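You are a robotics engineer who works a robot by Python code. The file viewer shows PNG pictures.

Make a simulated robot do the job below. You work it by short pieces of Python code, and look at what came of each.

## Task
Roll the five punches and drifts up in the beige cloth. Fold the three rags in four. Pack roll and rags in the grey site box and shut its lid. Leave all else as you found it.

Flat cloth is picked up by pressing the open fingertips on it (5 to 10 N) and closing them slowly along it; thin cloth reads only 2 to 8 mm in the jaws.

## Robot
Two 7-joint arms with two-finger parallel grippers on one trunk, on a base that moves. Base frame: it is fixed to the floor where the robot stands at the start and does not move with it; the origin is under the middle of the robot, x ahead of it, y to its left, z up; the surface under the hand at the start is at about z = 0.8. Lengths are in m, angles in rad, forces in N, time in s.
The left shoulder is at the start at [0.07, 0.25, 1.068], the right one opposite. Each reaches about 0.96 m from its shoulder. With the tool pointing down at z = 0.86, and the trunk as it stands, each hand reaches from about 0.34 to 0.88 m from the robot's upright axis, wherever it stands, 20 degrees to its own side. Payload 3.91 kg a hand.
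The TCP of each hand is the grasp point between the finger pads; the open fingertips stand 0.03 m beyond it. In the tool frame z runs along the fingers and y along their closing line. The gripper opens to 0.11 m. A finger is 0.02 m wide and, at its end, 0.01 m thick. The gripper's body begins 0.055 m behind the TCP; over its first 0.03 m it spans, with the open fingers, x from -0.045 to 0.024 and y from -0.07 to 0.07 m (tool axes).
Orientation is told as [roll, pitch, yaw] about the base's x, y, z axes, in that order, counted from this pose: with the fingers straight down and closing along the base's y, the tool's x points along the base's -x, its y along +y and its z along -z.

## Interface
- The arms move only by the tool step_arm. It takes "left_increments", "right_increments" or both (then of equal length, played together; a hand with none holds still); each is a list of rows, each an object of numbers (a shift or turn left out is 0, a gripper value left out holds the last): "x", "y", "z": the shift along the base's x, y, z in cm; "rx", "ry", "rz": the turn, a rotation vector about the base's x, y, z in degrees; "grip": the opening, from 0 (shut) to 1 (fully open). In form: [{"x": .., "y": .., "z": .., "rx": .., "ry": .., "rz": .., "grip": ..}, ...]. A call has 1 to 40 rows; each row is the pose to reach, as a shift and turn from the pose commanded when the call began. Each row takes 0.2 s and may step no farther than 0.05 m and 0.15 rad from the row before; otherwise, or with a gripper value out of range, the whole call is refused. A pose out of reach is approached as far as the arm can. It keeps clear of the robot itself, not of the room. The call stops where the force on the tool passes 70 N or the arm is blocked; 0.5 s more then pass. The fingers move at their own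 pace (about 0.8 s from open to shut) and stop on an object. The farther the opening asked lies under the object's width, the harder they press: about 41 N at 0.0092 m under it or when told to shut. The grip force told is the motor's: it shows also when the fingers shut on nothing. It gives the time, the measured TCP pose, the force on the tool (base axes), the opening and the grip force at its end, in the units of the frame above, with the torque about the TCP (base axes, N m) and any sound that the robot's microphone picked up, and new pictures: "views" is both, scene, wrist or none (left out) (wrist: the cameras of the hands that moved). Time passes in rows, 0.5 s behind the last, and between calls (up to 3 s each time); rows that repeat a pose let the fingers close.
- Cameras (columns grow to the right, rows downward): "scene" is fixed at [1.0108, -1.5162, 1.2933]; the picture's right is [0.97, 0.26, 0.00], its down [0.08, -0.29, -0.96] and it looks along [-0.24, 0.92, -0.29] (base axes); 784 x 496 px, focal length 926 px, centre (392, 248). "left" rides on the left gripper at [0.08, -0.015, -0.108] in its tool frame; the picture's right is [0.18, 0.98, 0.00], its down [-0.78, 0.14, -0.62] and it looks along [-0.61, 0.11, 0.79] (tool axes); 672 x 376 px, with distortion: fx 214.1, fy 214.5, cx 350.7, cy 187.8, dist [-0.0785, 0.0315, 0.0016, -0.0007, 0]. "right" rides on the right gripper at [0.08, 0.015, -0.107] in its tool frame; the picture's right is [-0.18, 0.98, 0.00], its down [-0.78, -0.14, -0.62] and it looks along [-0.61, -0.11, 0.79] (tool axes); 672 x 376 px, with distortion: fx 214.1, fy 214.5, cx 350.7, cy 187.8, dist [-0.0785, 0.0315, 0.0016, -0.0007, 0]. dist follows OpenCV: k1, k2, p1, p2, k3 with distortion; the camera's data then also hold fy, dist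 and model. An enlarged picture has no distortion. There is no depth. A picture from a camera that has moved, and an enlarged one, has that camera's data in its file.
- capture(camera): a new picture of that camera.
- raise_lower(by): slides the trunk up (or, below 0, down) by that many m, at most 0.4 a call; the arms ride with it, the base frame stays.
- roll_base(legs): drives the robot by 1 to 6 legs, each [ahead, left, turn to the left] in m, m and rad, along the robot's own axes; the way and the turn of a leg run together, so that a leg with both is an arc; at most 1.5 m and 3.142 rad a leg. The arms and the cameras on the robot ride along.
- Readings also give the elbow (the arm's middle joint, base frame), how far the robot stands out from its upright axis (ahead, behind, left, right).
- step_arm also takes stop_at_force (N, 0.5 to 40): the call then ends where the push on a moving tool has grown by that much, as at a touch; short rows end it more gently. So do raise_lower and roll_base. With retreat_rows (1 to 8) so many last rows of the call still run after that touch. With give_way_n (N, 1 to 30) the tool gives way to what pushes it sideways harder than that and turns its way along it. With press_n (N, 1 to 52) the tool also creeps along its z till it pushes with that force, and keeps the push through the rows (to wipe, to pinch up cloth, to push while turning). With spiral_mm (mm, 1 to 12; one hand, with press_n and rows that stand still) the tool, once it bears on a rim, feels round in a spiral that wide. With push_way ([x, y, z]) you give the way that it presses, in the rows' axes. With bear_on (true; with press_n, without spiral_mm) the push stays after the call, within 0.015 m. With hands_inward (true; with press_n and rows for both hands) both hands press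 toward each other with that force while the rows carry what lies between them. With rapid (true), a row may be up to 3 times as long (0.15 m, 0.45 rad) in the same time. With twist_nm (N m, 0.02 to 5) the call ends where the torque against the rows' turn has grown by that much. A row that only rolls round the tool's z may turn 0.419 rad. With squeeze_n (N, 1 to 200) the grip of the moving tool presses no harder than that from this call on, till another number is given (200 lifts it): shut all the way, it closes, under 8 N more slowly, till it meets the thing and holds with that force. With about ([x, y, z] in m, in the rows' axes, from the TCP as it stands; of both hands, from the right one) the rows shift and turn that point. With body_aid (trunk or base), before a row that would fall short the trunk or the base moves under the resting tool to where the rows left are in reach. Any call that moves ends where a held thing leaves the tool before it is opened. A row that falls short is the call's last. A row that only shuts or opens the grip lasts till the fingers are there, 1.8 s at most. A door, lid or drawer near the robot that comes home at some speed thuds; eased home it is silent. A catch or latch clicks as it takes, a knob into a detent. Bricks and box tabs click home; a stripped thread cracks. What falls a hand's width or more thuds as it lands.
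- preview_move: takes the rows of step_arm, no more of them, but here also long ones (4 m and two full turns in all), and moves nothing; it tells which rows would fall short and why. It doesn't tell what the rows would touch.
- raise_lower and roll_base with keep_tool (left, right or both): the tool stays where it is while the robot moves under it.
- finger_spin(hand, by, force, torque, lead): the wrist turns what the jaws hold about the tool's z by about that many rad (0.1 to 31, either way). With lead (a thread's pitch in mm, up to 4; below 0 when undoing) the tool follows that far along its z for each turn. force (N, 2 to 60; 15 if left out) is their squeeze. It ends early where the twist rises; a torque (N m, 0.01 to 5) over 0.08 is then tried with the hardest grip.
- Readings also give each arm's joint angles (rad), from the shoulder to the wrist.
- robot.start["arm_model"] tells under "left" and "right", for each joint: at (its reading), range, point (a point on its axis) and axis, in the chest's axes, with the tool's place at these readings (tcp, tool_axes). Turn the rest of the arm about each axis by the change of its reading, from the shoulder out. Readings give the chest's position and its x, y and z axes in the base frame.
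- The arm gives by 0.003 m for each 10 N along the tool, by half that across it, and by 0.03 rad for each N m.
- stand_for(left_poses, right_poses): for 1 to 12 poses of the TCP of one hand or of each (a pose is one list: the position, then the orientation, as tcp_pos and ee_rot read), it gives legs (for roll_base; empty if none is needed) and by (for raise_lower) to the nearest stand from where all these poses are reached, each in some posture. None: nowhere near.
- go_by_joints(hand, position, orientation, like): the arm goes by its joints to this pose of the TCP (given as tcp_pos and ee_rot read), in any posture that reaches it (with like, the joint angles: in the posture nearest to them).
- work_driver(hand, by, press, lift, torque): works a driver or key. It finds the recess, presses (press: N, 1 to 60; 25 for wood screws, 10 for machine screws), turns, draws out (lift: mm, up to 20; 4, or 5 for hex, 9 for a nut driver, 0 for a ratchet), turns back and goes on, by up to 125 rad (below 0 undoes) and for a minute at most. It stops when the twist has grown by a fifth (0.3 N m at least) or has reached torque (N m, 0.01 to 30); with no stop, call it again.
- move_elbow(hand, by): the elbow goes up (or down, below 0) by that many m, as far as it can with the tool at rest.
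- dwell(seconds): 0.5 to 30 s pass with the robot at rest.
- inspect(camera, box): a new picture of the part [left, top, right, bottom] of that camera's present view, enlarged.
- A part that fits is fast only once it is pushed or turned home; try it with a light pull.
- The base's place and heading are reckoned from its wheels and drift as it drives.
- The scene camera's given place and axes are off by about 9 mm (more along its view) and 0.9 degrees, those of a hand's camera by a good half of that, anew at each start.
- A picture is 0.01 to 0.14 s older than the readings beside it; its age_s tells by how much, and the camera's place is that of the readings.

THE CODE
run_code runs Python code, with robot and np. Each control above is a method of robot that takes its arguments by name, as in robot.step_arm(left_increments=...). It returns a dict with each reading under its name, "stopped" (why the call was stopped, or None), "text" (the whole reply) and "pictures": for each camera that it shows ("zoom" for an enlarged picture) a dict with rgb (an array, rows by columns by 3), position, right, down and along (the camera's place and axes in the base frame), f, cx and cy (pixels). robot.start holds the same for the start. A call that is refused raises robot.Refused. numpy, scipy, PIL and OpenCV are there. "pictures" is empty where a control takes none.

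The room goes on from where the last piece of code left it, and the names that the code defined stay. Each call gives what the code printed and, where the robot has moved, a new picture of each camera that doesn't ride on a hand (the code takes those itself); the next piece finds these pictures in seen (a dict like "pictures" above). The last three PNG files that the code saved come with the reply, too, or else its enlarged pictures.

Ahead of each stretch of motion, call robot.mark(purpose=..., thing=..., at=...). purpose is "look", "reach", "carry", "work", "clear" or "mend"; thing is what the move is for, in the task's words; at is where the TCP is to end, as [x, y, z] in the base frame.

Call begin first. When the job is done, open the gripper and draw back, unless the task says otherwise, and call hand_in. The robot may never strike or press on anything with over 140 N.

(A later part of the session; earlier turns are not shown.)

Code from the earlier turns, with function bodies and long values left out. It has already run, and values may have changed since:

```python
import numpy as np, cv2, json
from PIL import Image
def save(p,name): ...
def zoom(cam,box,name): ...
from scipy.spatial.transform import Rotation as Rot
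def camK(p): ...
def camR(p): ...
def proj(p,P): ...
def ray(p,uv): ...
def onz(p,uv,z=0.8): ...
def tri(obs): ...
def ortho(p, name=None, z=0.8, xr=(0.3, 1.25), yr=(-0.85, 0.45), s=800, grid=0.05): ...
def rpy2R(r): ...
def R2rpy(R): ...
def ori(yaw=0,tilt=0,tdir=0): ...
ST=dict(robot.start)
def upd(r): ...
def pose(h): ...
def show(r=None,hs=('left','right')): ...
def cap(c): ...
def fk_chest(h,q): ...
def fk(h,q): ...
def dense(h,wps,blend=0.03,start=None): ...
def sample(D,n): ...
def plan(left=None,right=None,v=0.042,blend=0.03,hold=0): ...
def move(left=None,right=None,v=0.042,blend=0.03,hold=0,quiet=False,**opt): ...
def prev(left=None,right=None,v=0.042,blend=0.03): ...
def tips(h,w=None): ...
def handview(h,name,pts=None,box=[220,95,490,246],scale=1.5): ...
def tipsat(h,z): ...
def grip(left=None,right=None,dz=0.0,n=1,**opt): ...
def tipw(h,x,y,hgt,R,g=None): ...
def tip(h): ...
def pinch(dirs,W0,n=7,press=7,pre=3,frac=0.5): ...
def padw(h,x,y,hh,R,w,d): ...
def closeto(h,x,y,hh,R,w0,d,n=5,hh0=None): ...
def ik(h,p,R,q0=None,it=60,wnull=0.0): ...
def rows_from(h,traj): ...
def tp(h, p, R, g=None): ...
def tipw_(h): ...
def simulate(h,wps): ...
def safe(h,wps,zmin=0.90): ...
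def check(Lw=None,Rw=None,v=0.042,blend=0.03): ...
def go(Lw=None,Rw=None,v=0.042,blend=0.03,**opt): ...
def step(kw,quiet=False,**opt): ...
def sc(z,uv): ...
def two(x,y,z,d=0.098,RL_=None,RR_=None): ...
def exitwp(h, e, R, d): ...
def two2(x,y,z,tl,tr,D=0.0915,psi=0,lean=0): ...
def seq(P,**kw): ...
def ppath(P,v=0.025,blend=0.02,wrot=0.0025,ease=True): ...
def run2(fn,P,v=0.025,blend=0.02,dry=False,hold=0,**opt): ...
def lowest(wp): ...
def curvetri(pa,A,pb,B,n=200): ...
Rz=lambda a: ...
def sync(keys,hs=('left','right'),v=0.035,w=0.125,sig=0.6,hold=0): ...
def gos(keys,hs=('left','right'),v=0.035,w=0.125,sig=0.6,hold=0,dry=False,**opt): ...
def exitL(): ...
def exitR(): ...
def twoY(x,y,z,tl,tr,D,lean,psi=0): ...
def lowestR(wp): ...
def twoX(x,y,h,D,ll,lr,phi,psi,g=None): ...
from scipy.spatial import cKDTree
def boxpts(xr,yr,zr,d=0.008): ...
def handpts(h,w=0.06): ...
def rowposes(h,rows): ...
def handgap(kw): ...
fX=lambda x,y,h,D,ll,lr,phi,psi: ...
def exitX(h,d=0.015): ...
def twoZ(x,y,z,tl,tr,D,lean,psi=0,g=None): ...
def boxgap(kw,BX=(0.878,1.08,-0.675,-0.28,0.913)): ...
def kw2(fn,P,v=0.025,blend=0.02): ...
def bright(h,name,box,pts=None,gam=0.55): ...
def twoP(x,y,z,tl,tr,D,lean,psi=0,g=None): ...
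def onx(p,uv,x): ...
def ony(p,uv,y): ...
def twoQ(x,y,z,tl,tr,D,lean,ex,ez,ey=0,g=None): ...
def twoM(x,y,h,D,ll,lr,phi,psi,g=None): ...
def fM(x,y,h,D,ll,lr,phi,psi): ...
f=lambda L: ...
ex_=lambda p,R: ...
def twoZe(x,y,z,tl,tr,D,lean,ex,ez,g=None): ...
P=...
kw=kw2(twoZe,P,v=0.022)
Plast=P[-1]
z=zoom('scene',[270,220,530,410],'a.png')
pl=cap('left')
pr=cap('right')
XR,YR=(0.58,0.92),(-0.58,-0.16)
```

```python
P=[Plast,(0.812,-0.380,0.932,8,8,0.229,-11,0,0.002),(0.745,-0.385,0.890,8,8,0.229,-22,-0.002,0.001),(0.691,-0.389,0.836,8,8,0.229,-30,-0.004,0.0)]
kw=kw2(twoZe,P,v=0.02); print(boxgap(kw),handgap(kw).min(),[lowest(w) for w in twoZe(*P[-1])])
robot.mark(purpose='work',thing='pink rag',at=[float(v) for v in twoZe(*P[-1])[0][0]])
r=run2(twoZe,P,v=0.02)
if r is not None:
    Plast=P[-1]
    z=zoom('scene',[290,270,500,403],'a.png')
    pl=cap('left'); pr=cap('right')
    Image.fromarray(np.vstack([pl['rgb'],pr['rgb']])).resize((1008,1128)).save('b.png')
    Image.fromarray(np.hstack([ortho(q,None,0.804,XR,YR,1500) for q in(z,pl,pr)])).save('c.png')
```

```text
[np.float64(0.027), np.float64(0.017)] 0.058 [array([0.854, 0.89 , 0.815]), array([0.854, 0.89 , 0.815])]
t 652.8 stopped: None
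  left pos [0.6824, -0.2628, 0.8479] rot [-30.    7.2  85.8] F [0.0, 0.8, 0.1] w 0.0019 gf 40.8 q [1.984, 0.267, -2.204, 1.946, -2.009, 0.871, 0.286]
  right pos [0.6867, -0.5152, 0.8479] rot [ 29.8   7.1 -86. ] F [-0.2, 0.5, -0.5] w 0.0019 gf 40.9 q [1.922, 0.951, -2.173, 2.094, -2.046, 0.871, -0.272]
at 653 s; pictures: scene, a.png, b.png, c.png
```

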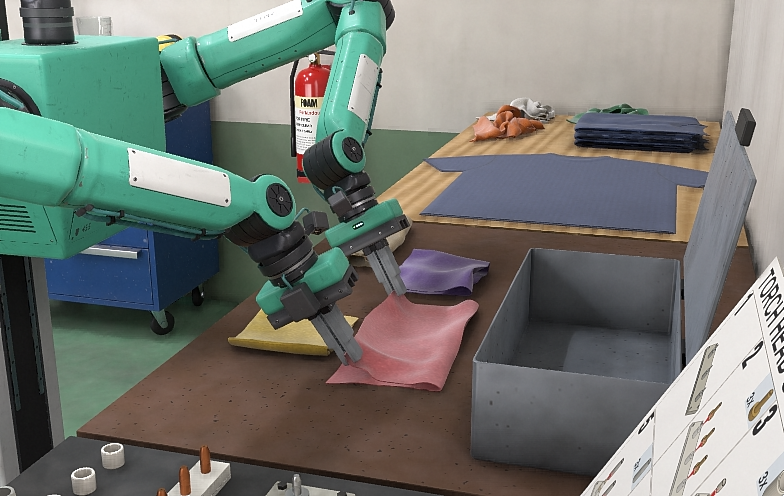

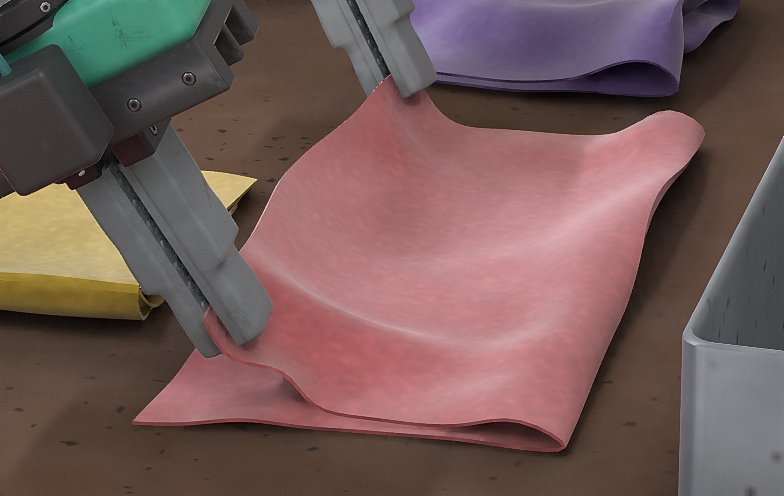

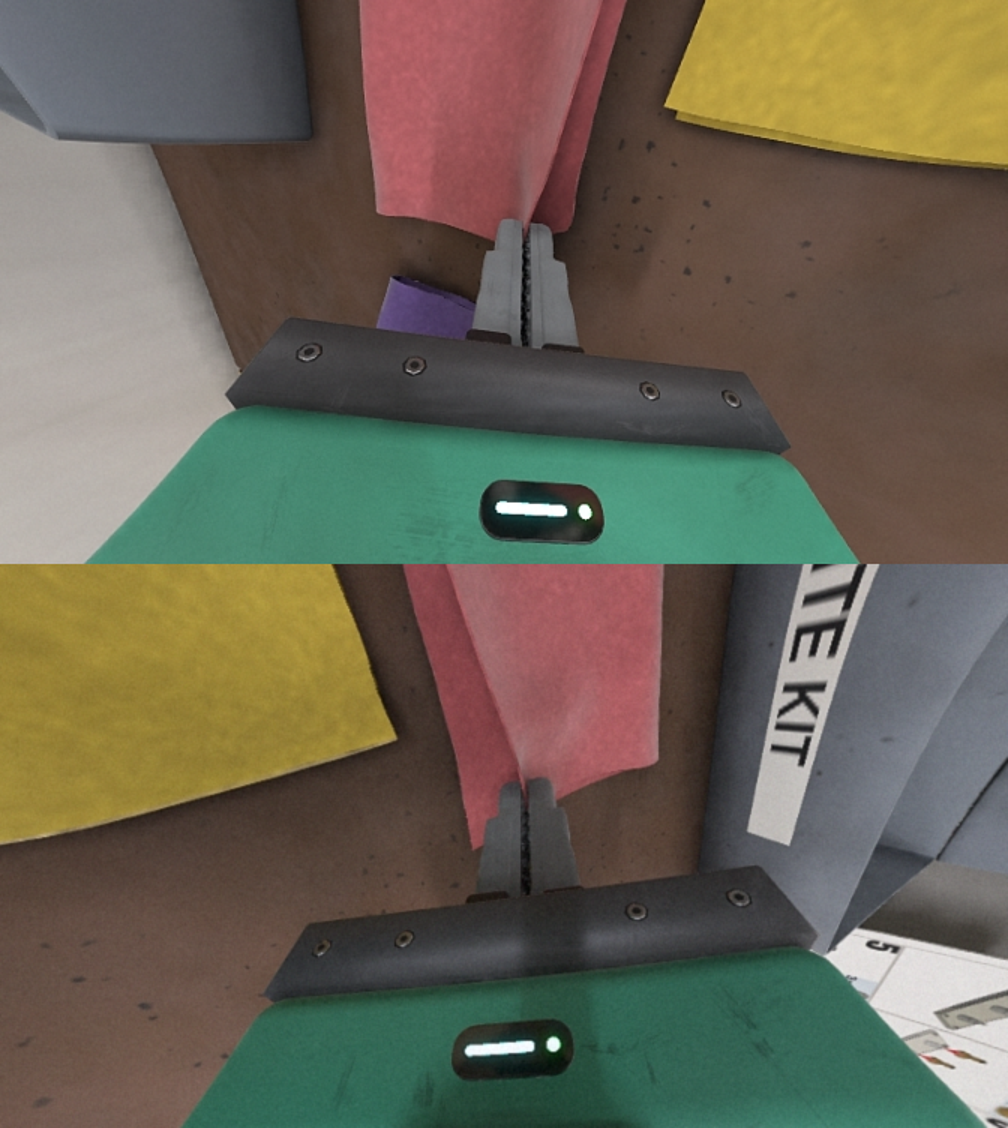

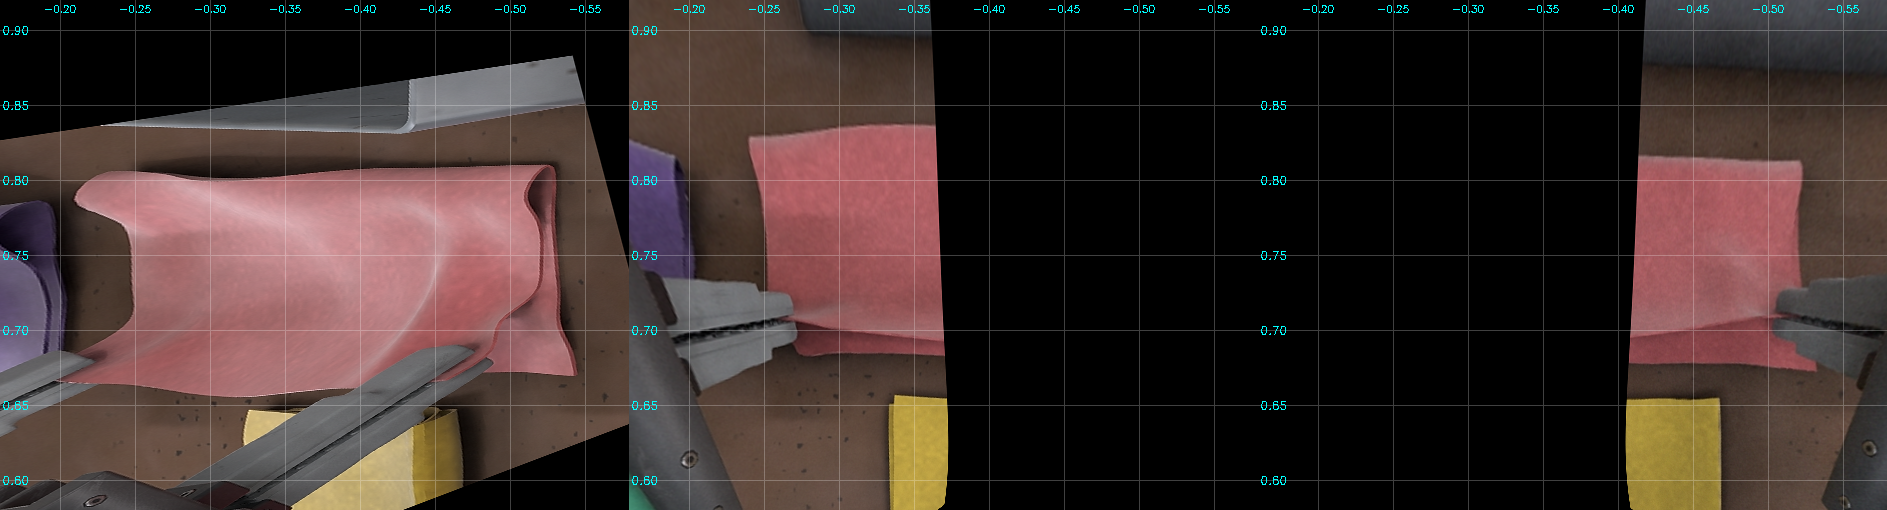

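```python
pL,RL=pose('left'); pR,RR=pose('right')
a=pL+[0.0,0.0,-0.002]; b=pR+[-0.003,-0.001,-0.002]
trL=[(a,RL,0.018),(a,RL,0.018),(a+[0,0.012,0.001],RL,0.018),(a+[0,0.028,0.004],RL,0.018),(a+[0,0.036,0.014],RL,0.018)]
trR=[(b,RR,0.018),(b,RR,0.018),(b+[0,-0.012,0.001],RR,0.018),(b+[0,-0.030,0.003],RR,0.018),(b+[0,-0.040,0.012],RR,0.018)]
robot.mark(purpose='clear',thing='pink rag',at=[float(v) for v in trL[-1][0]])
r=step({'left_increments':rows_from('left',trL),'right_increments':rows_from('right',trR)})
z=zoom('scene',[290,270,500,403],'a.png')
pl=cap('left'); pr=cap('right')
Image.fromarray(np.vstack([pl['rgb'],pr['rgb']])).resize((1008,1128)).save('b.png')
Image.fromarray(np.hstack([ortho(q,None,0.804,XR,YR,1500) for q in(z,pl,pr)])).save('c.png')
```

```text
t 654.5 stopped: None
  left pos [0.6828, -0.2266, 0.8597] rot [-30.1   7.1  85.8] F [0.0, 0.6, 0.0] w 0.0177 gf 0.1 q [2.007, 0.37, -2.206, 2.0, -2.011, 0.876, 0.225]
  right pos [0.6836, -0.5569, 0.8573] rot [ 30.2   7.3 -85.9] F [0.0, 0.3, -0.4] w 0.0177 gf 0.0 q [1.918, 1.077, -2.133, 2.096, -1.995, 0.883, -0.424]
at 654 s; pictures: scene, a.png, b.png, c.png
```

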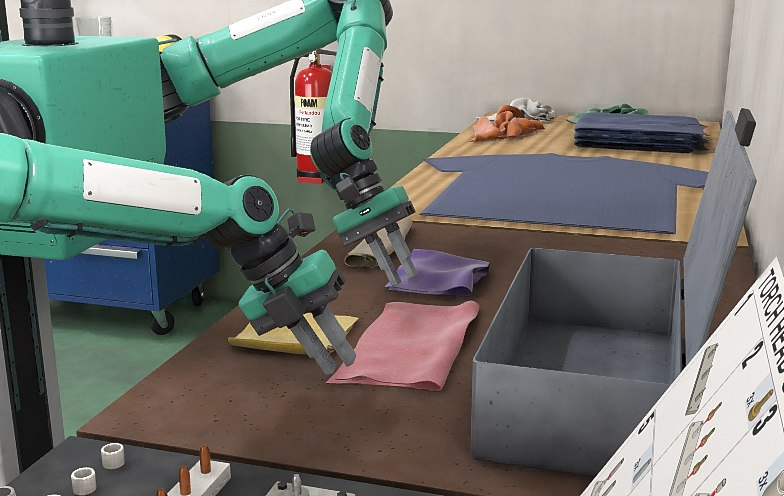

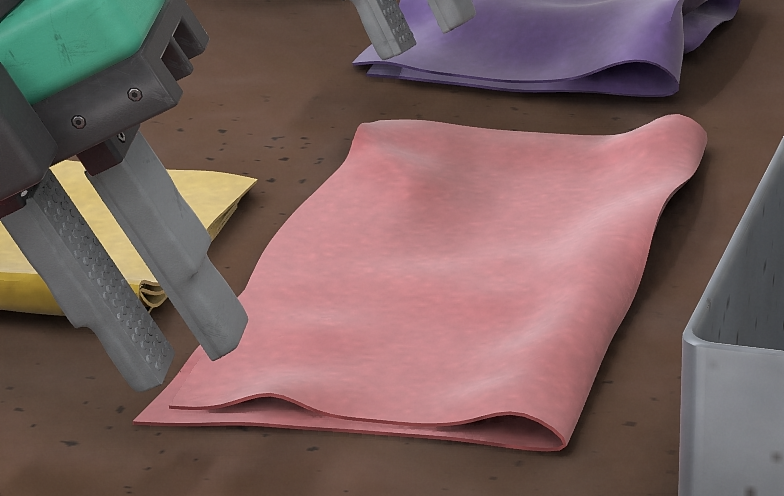

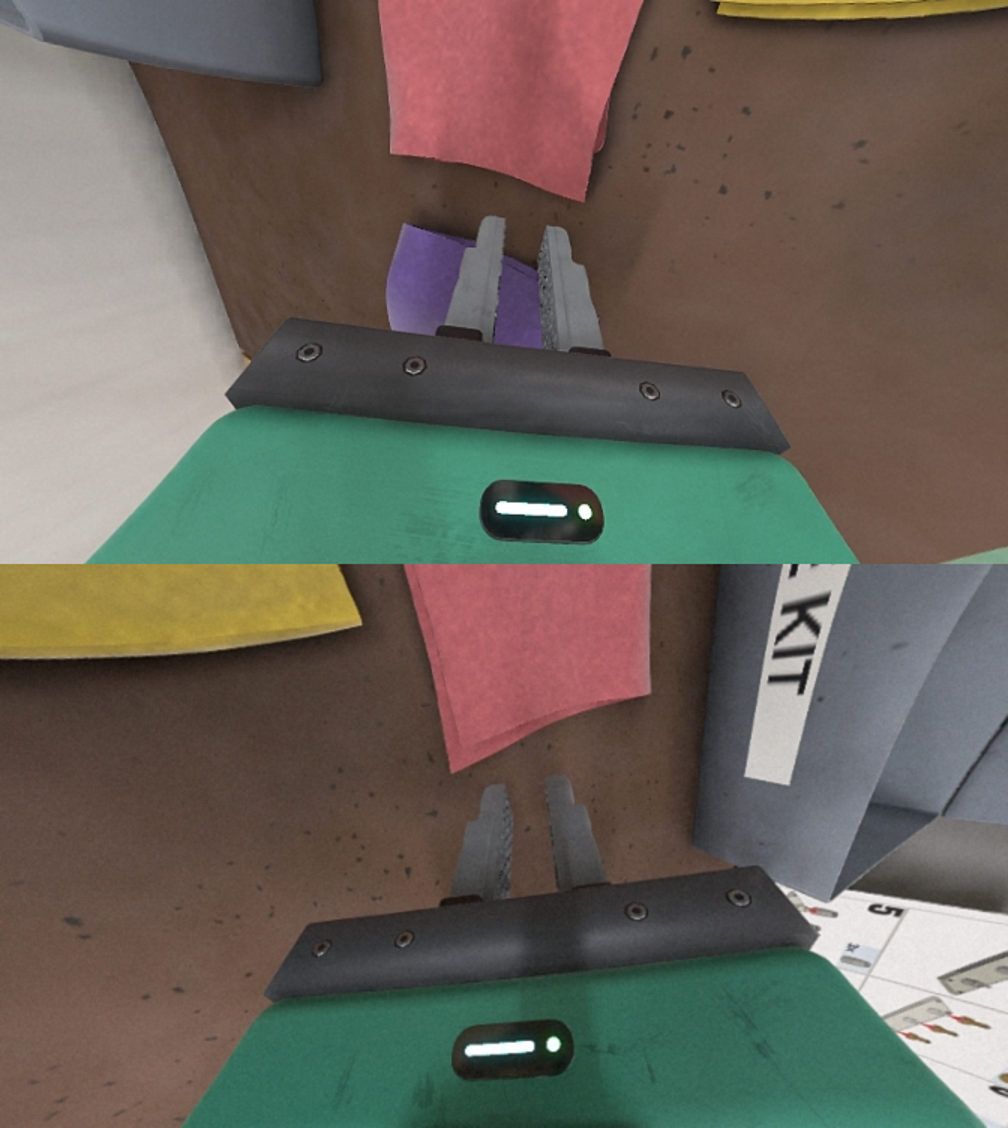

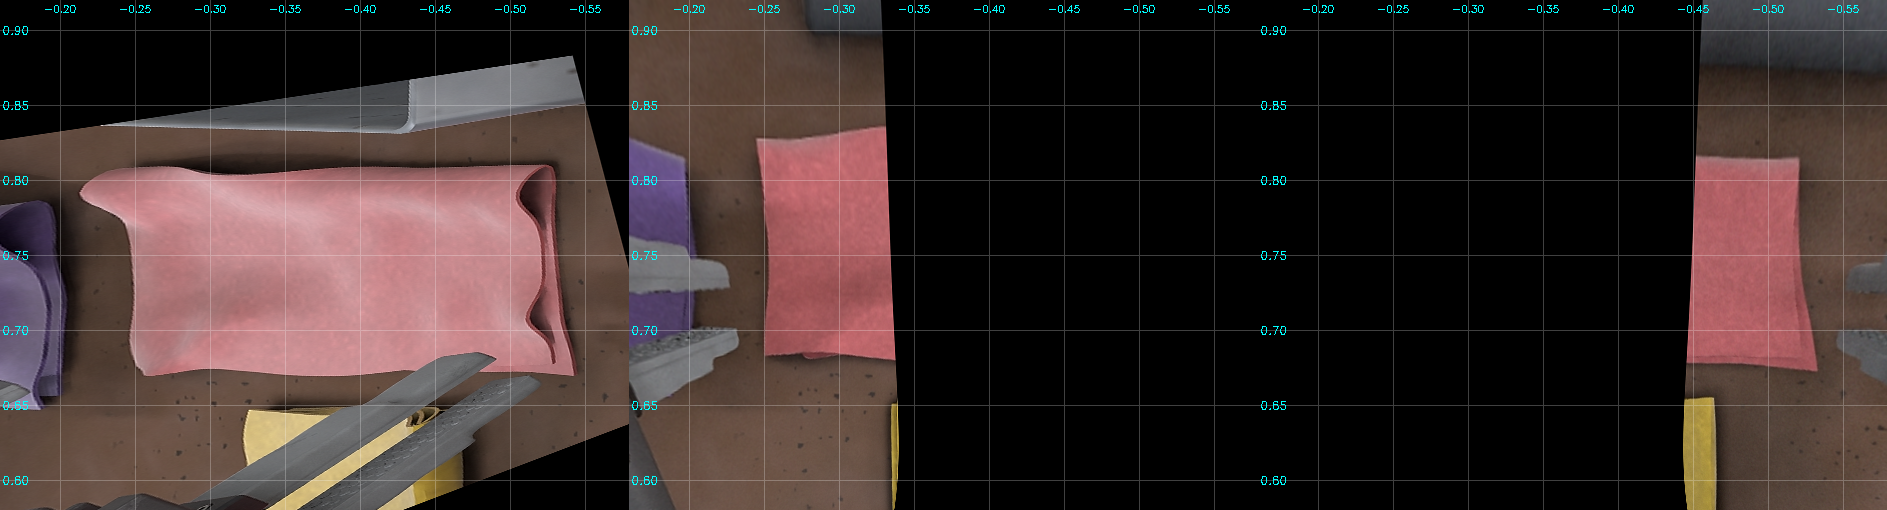

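```python
def gap2(a,b):
    A=handpts('left')@a[1].T+a[0]; B=handpts('right')@b[1].T+b[0]
    return round(float(cKDTree(A).query(B)[0].min()),3)
def bgap(h,w,BX=(0.878,1.08,-0.675,-0.28,0.913)):
    X=handpts(h,0.02)@w[1].T+w[0]; d=np.stack([np.maximum(np.maximum(BX[0]-X[:,0],X[:,0]-BX[1]),0),np.maximum(np.maximum(BX[2]-X[:,1],X[:,1]-BX[3]),0),np.maximum(X[:,2]-BX[4],0)],1)
    return round(float(np.linalg.norm(d,axis=1).min()),3)
for ll,lr in[(0,20),(0,18),(2,18),(4,16),(-3,22)]:
    a,b=twoM(0.747,-0.387,0.003,0.095,ll,lr,0,0); print('M',ll,lr,gap2(a,b),bgap('left',a))
def twoA(x,y,h,D,ll,lr,lean,psi,g=None):
    """psi=0: hands along y, left at +y, both cameras toward +y; lean>0 leans the bodies toward the robot"""
    Z=Rz(psi)@Rot.from_euler('y',-lean,degrees=True).as_matrix(); u=Z@np.array([0,1,0.])
    RL_=Z@ori(270,ll,-90); RR_=Z@ori(-90,lr,90)
    a=np.array([x,y])+u[:2]*D/2; b=np.array([x,y])-u[:2]*D/2
    return tipw('left',a[0],a[1],h,RL_,g),tipw('right',b[0],b[1],h,RR_,g)
for D in(0.097,0.105):
  for ll,lr in[(20,10),(15,15),(18,15),(20,15),(10,20),(15,20)]:
    a,b=twoA(0.935,-0.48,0.04,D,ll,lr,0,0); print('A',D,ll,lr,gap2(a,b),np.round(lowest(a),3),np.round(lowest(b),3))
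```

```text
M 0 20 0.019 0.02
M 0 18 0.016 0.02
M 2 18 0.019 0.016
M 4 16 0.019 0.012
M -3 22 0.017 0.025
A 0.097 20 10 0.003 [0.914 0.966 0.839] [0.914 0.929 0.836]
A 0.097 15 15 0.005 [0.918 0.963 0.84 ] [0.909 0.92  0.836]
A 0.097 18 15 0.012 [0.916 0.965 0.839] [0.909 0.92  0.836]
A 0.097 20 15 0.017 [0.914 0.966 0.839] [0.909 0.92  0.836]
A 0.097 10 20 0.009 [0.922 0.959 0.84 ] [0.903 0.911 0.835]
A 0.097 15 20 0.019 [0.918 0.963 0.84 ] [0.903 0.911 0.835]
A 0.105 20 10 0.009 [0.914 0.966 0.839] [0.914 0.929 0.836]
A 0.105 15 15 0.013 [0.918 0.963 0.84 ] [0.909 0.92  0.836]
A 0.105 18 15 0.019 [0.916 0.965 0.839] [0.909 0.92  0.836]
A 0.105 20 15 0.024 [0.914 0.966 0.839] [0.909 0.92  0.836]
A 0.105 10 20 0.015 [0.922 0.959 0.84 ] [0.903 0.911 0.835]
A 0.105 15 20 0.027 [0.918 0.963 0.84 ] [0.903 0.911 0.835]
at 654 s; pictures: none, as the robot has not moved
```

```python
def flipq(q):
    f=np.array(q,float); f[4]+=np.pi if f[4]<0 else -np.pi; f[5]*=-1; f[6]+=np.pi if f[6]<0 else -np.pi; return f
def jpath(h,q0,q1,n=21):
    P=[fk(h,q0+(q1-q0)*s) for s in np.linspace(0,1,n)]; X=np.array([p[0] for p in P]); a,b=X[0],X[-1]; d=b-a
    t=np.clip((X-a)@d/max(d@d,1e-9),0,1); dev=np.linalg.norm(X-a-t[:,None]*d,axis=1)
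    return X,dev.max(),min(a[2],b[2])-X[:,2].min(),P
q0=np.array(ST['right_joint angles']); print(np.round(fk('right',q0)[2],3))
for s_,e_ in [(tipw('right',0.70,-0.60,0.13,ori(-90,40,15)),tipw('right',0.70,-0.50,0.14,ori(0,35,10))),
              (tipw('right',0.70,-0.60,0.13,ori(-90,50,20)),tipw('right',0.72,-0.50,0.16,ori(0,45,20))),
              (tipw('right',0.68,-0.58,0.09,ori(-90,30,10)),tipw('right',0.69,-0.45,0.10,ori(0,20,0)))]:
    qs=simulate('right',[s_])[-1][0]; qe,_=ik('right',e_[0],e_[1],simulate('right',[s_,e_])[-1][0]); qf=flipq(qe)
    X,dev,sink,PP=jpath('right',qs,qf); print(np.round(qs,2),np.round(qe,2),np.round(qf,2),round(dev,3),round(sink,3)); print(np.round(X[::4],2).tolist())
```

```text
[[ 0.174 -0.444  1.072]
 [ 0.174 -0.52   1.072]
 [ 0.227 -0.625  1.092]
 [ 0.369 -0.864  1.132]
 [ 0.45  -0.782  1.097]
 [ 0.586 -0.584  1.023]
 [ 0.613 -0.576  0.976]]
[ 2.07  1.26 -2.07  2.13 -1.91  0.91 -0.56] [ 2.18  0.92 -2.17  2.14 -1.89  0.98 -1.82] [ 2.18  0.92 -2.17  2.14  1.25 -0.98  1.32] 0.143 0.0
[[0.68, -0.6, 0.95], [0.65, -0.49, 0.99], [0.66, -0.43, 1.06], [0.71, -0.44, 1.09], [0.74, -0.47, 1.04], [0.68, -0.5, 0.96]]
[ 2.01  1.36 -2.07  2.18 -2.06  0.72 -0.51] [ 2.19  1.   -2.19  2.15 -2.    0.79 -1.79] [ 2.19  1.   -2.19  2.15  1.14 -0.79  1.36] 0.104 0.0
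[[0.68, -0.61, 0.95], [0.65, -0.51, 0.98], [0.66, -0.46, 1.04], [0.7, -0.47, 1.07], [0.73, -0.49, 1.05], [0.7, -0.51, 0.98]]
[ 2.04  1.15 -2.11  2.14 -1.88  1.03 -0.49] [ 2.08  0.7  -2.12  2.01 -1.64  1.12 -1.85] [ 2.08  0.7  -2.12  2.01  1.5  -1.12  1.29] 0.152 0.0
[[0.67, -0.58, 0.91], [0.64, -0.45, 0.95], [0.67, -0.38, 1.03], [0.73, -0.38, 1.05], [0.76, -0.42, 1.0], [0.68, -0.45, 0.93]]
at 654 s; pictures: none, as the robot has not moved
```

```python
wl=tipw('left',0.785,-0.15,0.11,ori(176,0,0),0.062); s_=tipw('right',0.685,-0.575,0.085,ori(-90,28,10),0.03)
e_=tipw('right',0.695,-0.392,0.065,ori(0,20,0))
qs=simulate('right',[s_])[-1][0]; qe,_=ik('right',e_[0],e_[1],simulate('right',[s_,e_])[-1][0]); qf=flipq(qe)
X,dev,sink,PP=jpath('right',qs,qf); print(np.round(qf,2),dev,sink)
print([gap2(wl,(p[0],p[1])) for p in PP]); print([bgap('right',(p[0],p[1])) for p in PP]); print([round(float((handpts('right')@p[1].T+p[0])[:,2].min()),3) for p in PP])
keys=[(tipw('left',0.71,-0.20,0.075,ori(110,18,0),0.04),tipw('right',0.692,-0.565,0.06,ori(-88,29,10),0.03)),(wl,s_)]
gos(keys,dry=True)
```

```text
[ 2.01  0.54 -2.12  1.96  1.45 -1.08  1.43] 0.14924039819716728 0.0
[0.276, 0.26, 0.249, 0.239, 0.228, 0.196, 0.167, 0.142, 0.12, 0.102, 0.091, 0.086, 0.091, 0.089, 0.09, 0.097, 0.11, 0.119, 0.118, 0.122, 0.131]
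[0.173, 0.183, 0.189, 0.189, 0.19, 0.192, 0.193, 0.195, 0.189, 0.175, 0.165, 0.162, 0.154, 0.137, 0.117, 0.102, 0.096, 0.096, 0.113, 0.14, 0.171]
[0.863, 0.865, 0.875, 0.893, 0.904, 0.914, 0.927, 0.941, 0.954, 0.966, 0.971, 0.97, 0.968, 0.952, 0.939, 0.93, 0.926, 0.91, 0.891, 0.874, 0.86]
15 rows every row is in reach [(True, np.float64(1.222)), (True, np.float64(1.132))]
at 654 s; pictures: scene
```

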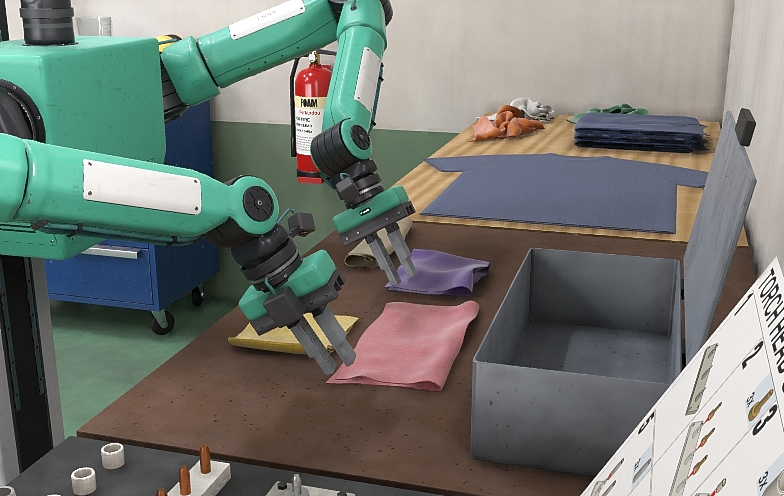

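```python
keys[0]=(keys[0][0],(keys[0][1][0],keys[0][1][1],0.062)); keys[1]=(wl,(s_[0],s_[1],0.062))
robot.mark(purpose='reach',thing='pink rag',at=[float(v) for v in wl[0]])
r=gos(keys)
e_=tipw('right',0.695,-0.392,0.08,ori(0,20,0))
qe,_=ik('right',e_[0],e_[1],simulate('right',[e_])[-1][0]); qf=flipq(qe); print(np.round(qf,2))
robot.mark(purpose='reach',thing='pink rag',at=[float(v) for v in e_[0]])
try:
    r=upd(robot.go_by_joints(hand='right',position=[float(v) for v in e_[0]],orientation=[float(v) for v in R2rpy(e_[1])],like=[float(v) for v in qf])); show(r); print(r['text'][-500:])
except robot.Refused as ex: print('refused',ex)
```

```text
t 657.9 stopped: None
  left pos [0.7843, -0.15, 0.9418] rot [ -0.2  -0.2 175.7] F [-0.1, 0.5, 0.2] w 0.0617 gf 0.1 q [2.005, 0.356, -2.122, 1.367, -1.079, 1.306, 0.756]
  right pos [0.6708, -0.5776, 0.9098] rot [ 27.8   4.2 -88.8] F [-0.1, 0.4, -0.4] w 0.062 gf 0.0 q [2.028, 1.122, -2.091, 2.124, -1.855, 1.054, -0.496]
[ 2.02  0.55 -2.09  1.96  1.47 -1.11  1.4 ]
t 662.7 stopped: None
  left pos [0.7849, -0.1493, 0.9422] rot [ -0.2  -0.2 176.1] F [-0.3, 0.7, 0.2] w 0.0617 gf 0.0 q [2.005, 0.354, -2.124, 1.367, -1.079, 1.306, 0.763]
  right pos [0.6848, -0.391, 0.9065] rot [  0.  -19.8   0.1] F [0.0, 0.3, -0.4] w 0.062 gf 0.1 q [1.977, 0.574, -2.023, 1.969, 1.447, -1.164, 1.407]
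.002]
right_force: [0.0, 0.3, -0.4]
right_moment: [-0.05, -0.02, 0.0]
right_grip_width: 0.062
right_gripper_force: 0.1
right_joint angles: [1.977, 0.574, -2.023, 1.969, 1.447, -1.164, 1.407]
right_elbow: [0.4949, -0.722, 1.2017]
trunk travel left (down, up): [-0.508, 0.432]
robot x, y, heading: [0.1052, -0.2731, -0.001]
stands out: [0.79, 0.29, 0.46, 0.53]
chest position: [0.1093, -0.2689, 1.0731]
chest axes: [[1.0, -0.002, -0.0045], [0.0021, 1.0, 0.0001], [0.0045, -0.0001, 1.0]]
stops so far: 1
at 663 s; pictures: scene
```

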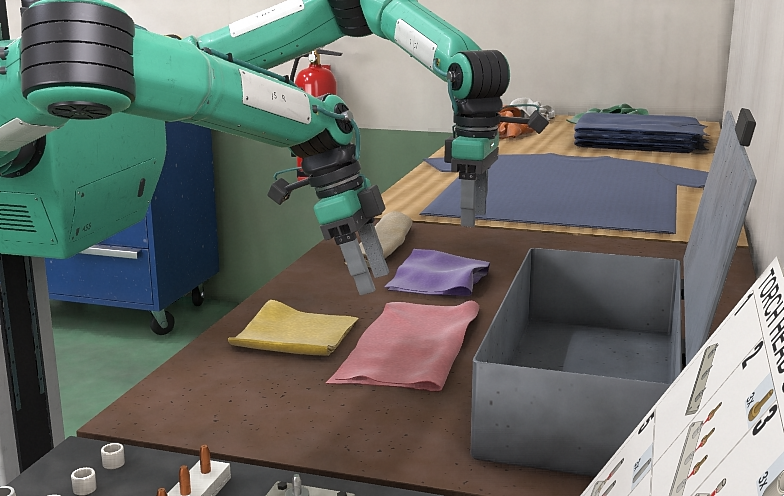

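```python
k2=twoM(0.747,-0.387,0.045,0.096,0,20,0,0,0.062)
k1=(tipw('left',0.80,-0.29,0.075,ori(180,0,0),0.062),tipw('right',0.695,-0.389,0.065,ori(0,20,0),0.062))
keys=[k1,k2]; kw=sync(keys); print(handgap(kw),boxgap(kw))
robot.mark(purpose='reach',thing='pink rag',at=[float(v) for v in k2[0][0]])
if handgap(kw).min()>0.015:
    r=gos(keys)
    if r is not None:
        pl=cap('left'); pr=cap('right')
        Image.fromarray(np.vstack([pl['rgb'],pr['rgb']])).resize((1008,1128)).save('b.png')
        Image.fromarray(np.hstack([ortho(q,None,0.804,(0.63,0.91),(-0.57,-0.20),2000,0.02) for q in(pl,pr)])).save('c.png')
        z=zoom('scene',[330,210,560,400],'a.png')
```

```text
[0.116 0.098 0.085 0.07  0.058 0.037 0.024 0.021 0.02 ] [np.float64(0.062), np.float64(0.162)]
t 664.8 stopped: None
  left pos [0.7949, -0.388, 0.8773] rot [   0.     0.1 -179.9] F [0.0, 0.7, 0.3] w 0.0617 gf 0.1 q [1.799, -0.183, -2.084, 0.862, -1.03, 1.319, 0.922]
  right pos [0.6888, -0.3883, 0.872] rot [  0.2 -20.2   0. ] F [-0.2, 0.2, -0.4] w 0.062 gf 0.1 q [1.927, 0.552, -2.058, 1.957, 1.374, -1.119, 1.449]
at 665 s; pictures: scene, b.png, c.png, a.png
```

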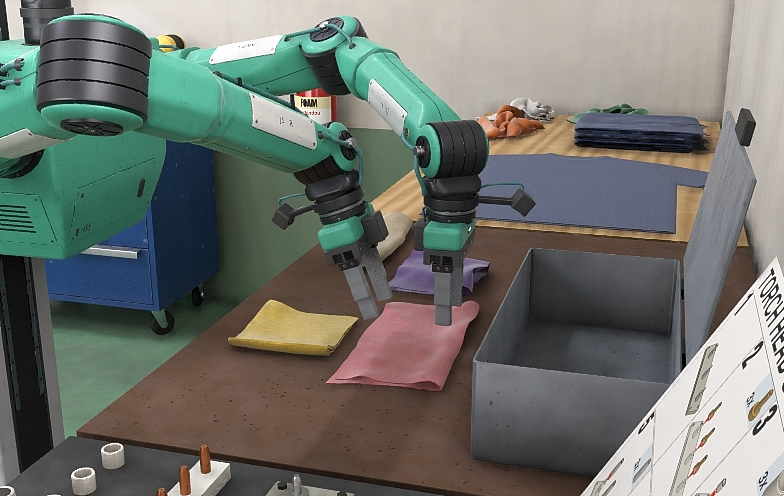

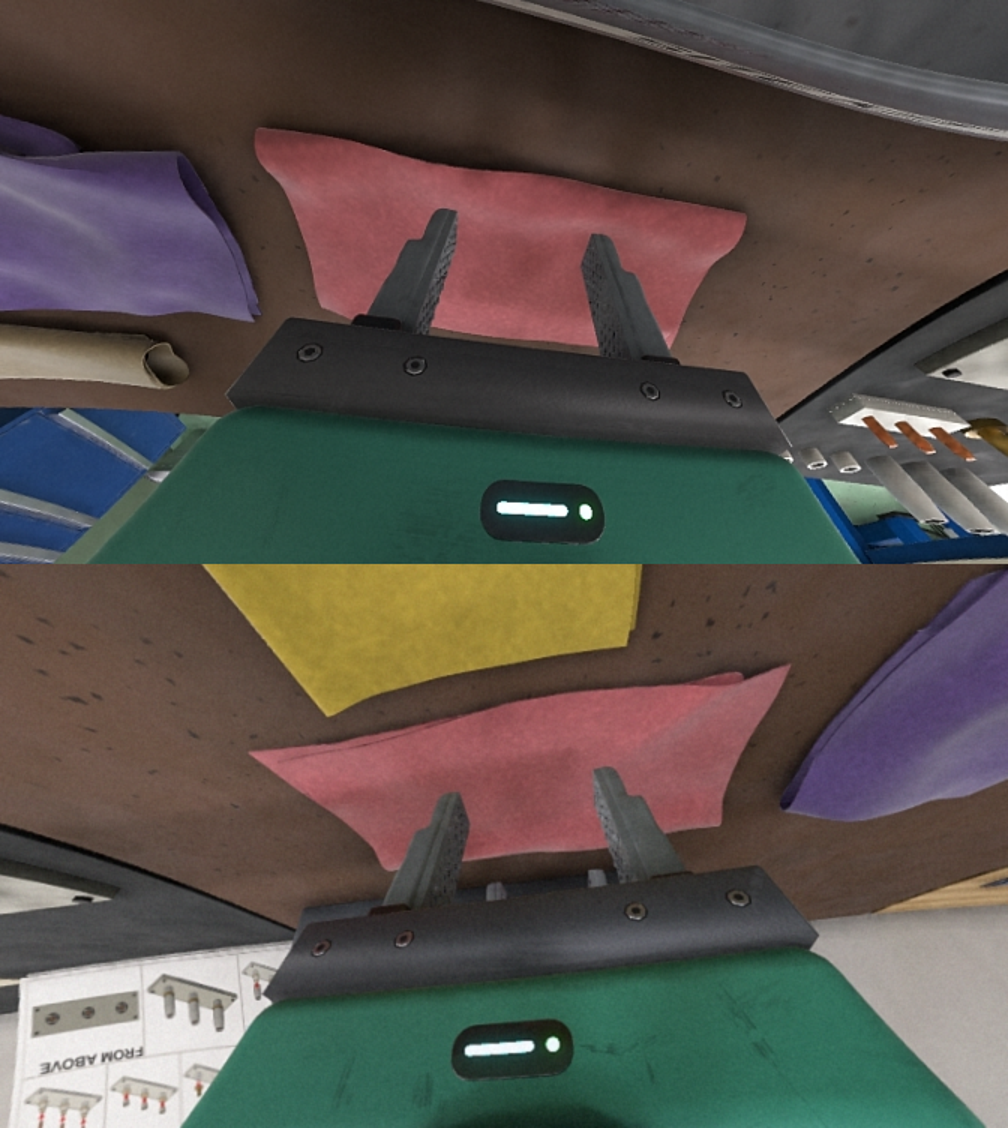

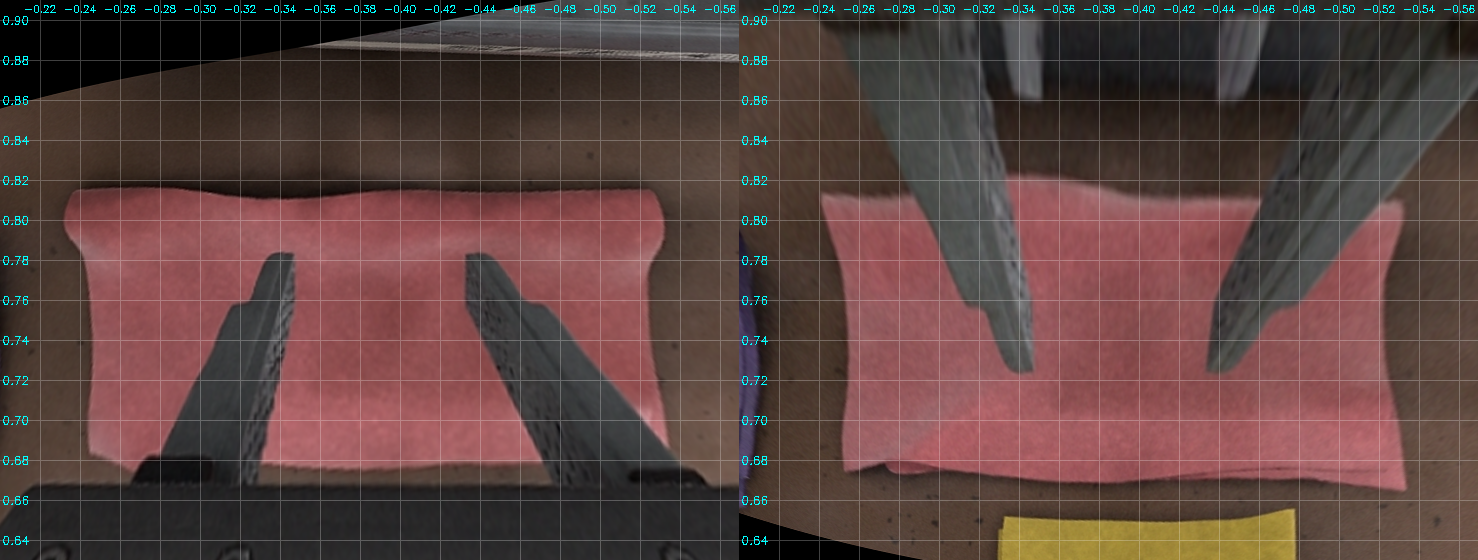

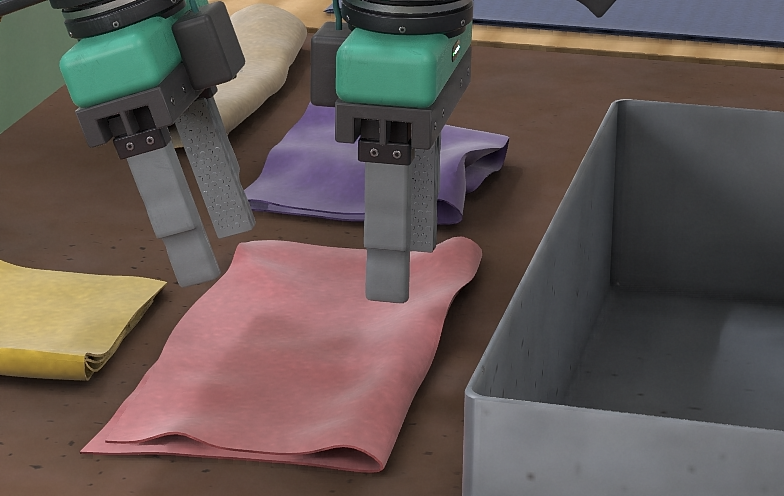

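```python
a,b=twoM(0.746,-0.389,0.008,0.096,0,20,0,0,0.062)
a=(a[0]+[0,0.0015,0.0],a[1],a[2]); b=(b[0]+[0,-0.002,0.002],b[1],b[2])
robot.mark(purpose='reach',thing='pink rag',at=[float(v) for v in a[0]])
r=gos([(a,b)],v=0.02)
robot.mark(purpose='work',thing='pink rag',at=[float(v) for v in a[0]-[0,0,0.005]])
r=pinch({'left':(0,1),'right':(0,1)},0.062,n=5,press=7,frac=0)
z=zoom('scene',[310,250,530,400],'a.png')
zl=bright('left','b.png',[230,70,470,205],gam=0.8); zr=bright('right','c.png',[230,70,470,205],gam=0.8)
```

```text
t 666.0 stopped: None
  left pos [0.7939, -0.3874, 0.8393] rot [  0.    0.  179.5] F [-0.3, 0.5, 0.3] w 0.0617 gf 0.0 q [1.745, -0.188, -2.103, 0.86, -1.056, 1.274, 0.916]
  right pos [0.6871, -0.3909, 0.8358] rot [  0.2 -20.2   0. ] F [-0.4, 0.4, -0.5] w 0.062 gf 0.0 q [1.864, 0.548, -2.082, 1.955, 1.292, -1.091, 1.485]
t 669.1 stopped: None
  left pos [0.7933, -0.3878, 0.8342] rot [  0.1   0.  179.6] F [-3.3, 1.5, 8.8] w 0.0084 gf 40.3 q [1.731, -0.192, -2.105, 0.848, -1.061, 1.271, 0.915]
  right pos [0.6905, -0.3908, 0.8331] rot [ -0.2 -20.1  -0.4] F [2.0, -1.9, 7.2] w 0.0105 gf 38.7 q [1.852, 0.541, -2.079, 1.936, 1.293, -1.098, 1.484]
at 669 s; pictures: scene, a.png, b.png, c.png
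```

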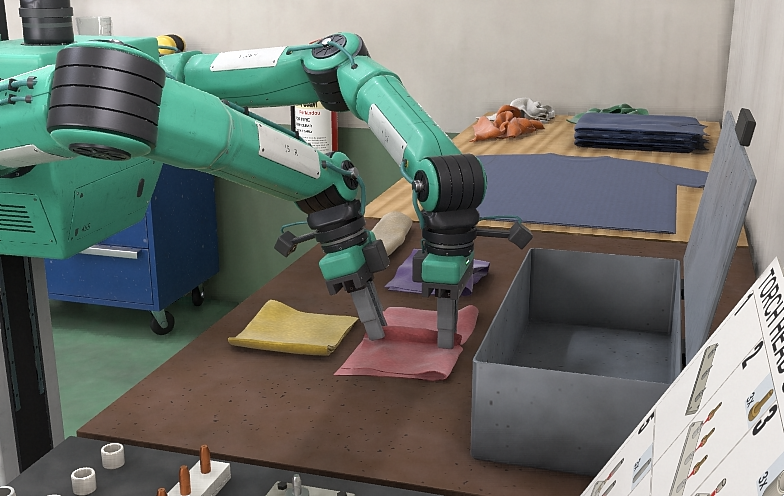

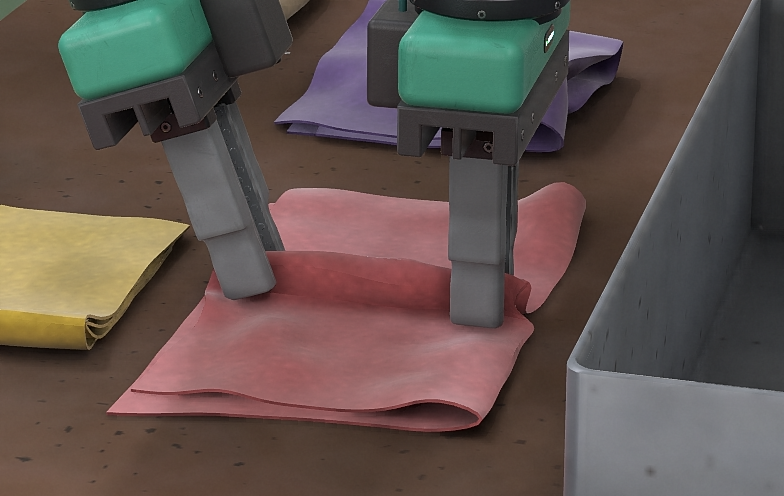

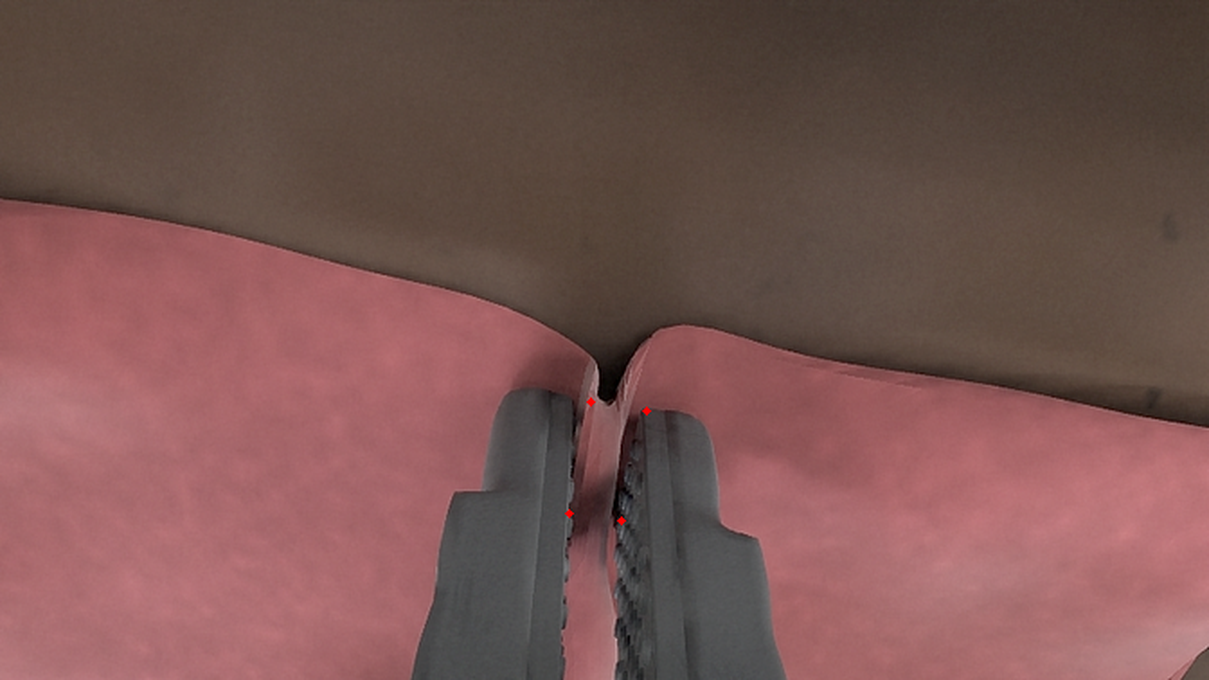

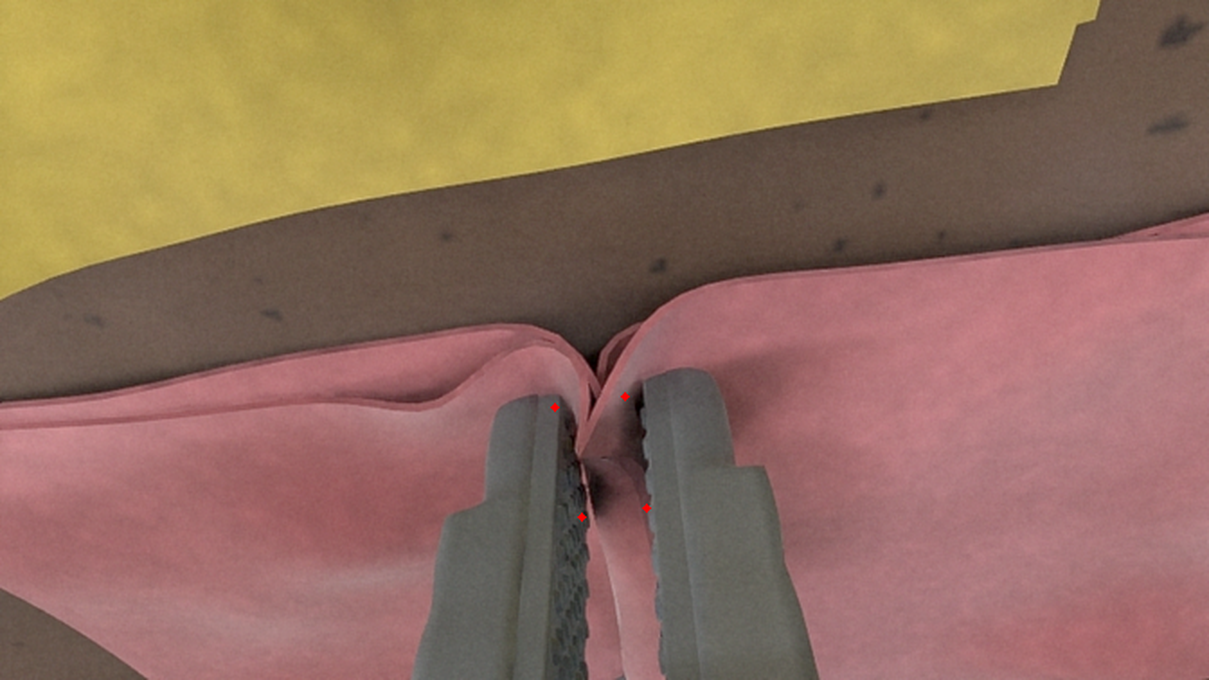

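```python
pl=cap('left'); pr=cap('right')
Image.fromarray(np.hstack([ortho(q,None,0.804,(0.63,0.86),(-0.54,-0.24),2600,0.02) for q in(pl,pr)])).save('c.png')
zl=bright('left','a.png',[320,120,385,200],gam=0.8); zr=bright('right','b.png',[320,120,385,200],gam=0.8)
print(tips('left').mean(0),tips('right').mean(0))
```

```text
[ 0.7933 -0.3879  0.8042] [ 0.7008 -0.391   0.8049]
at 669 s; pictures: c.png, a.png, b.png
```

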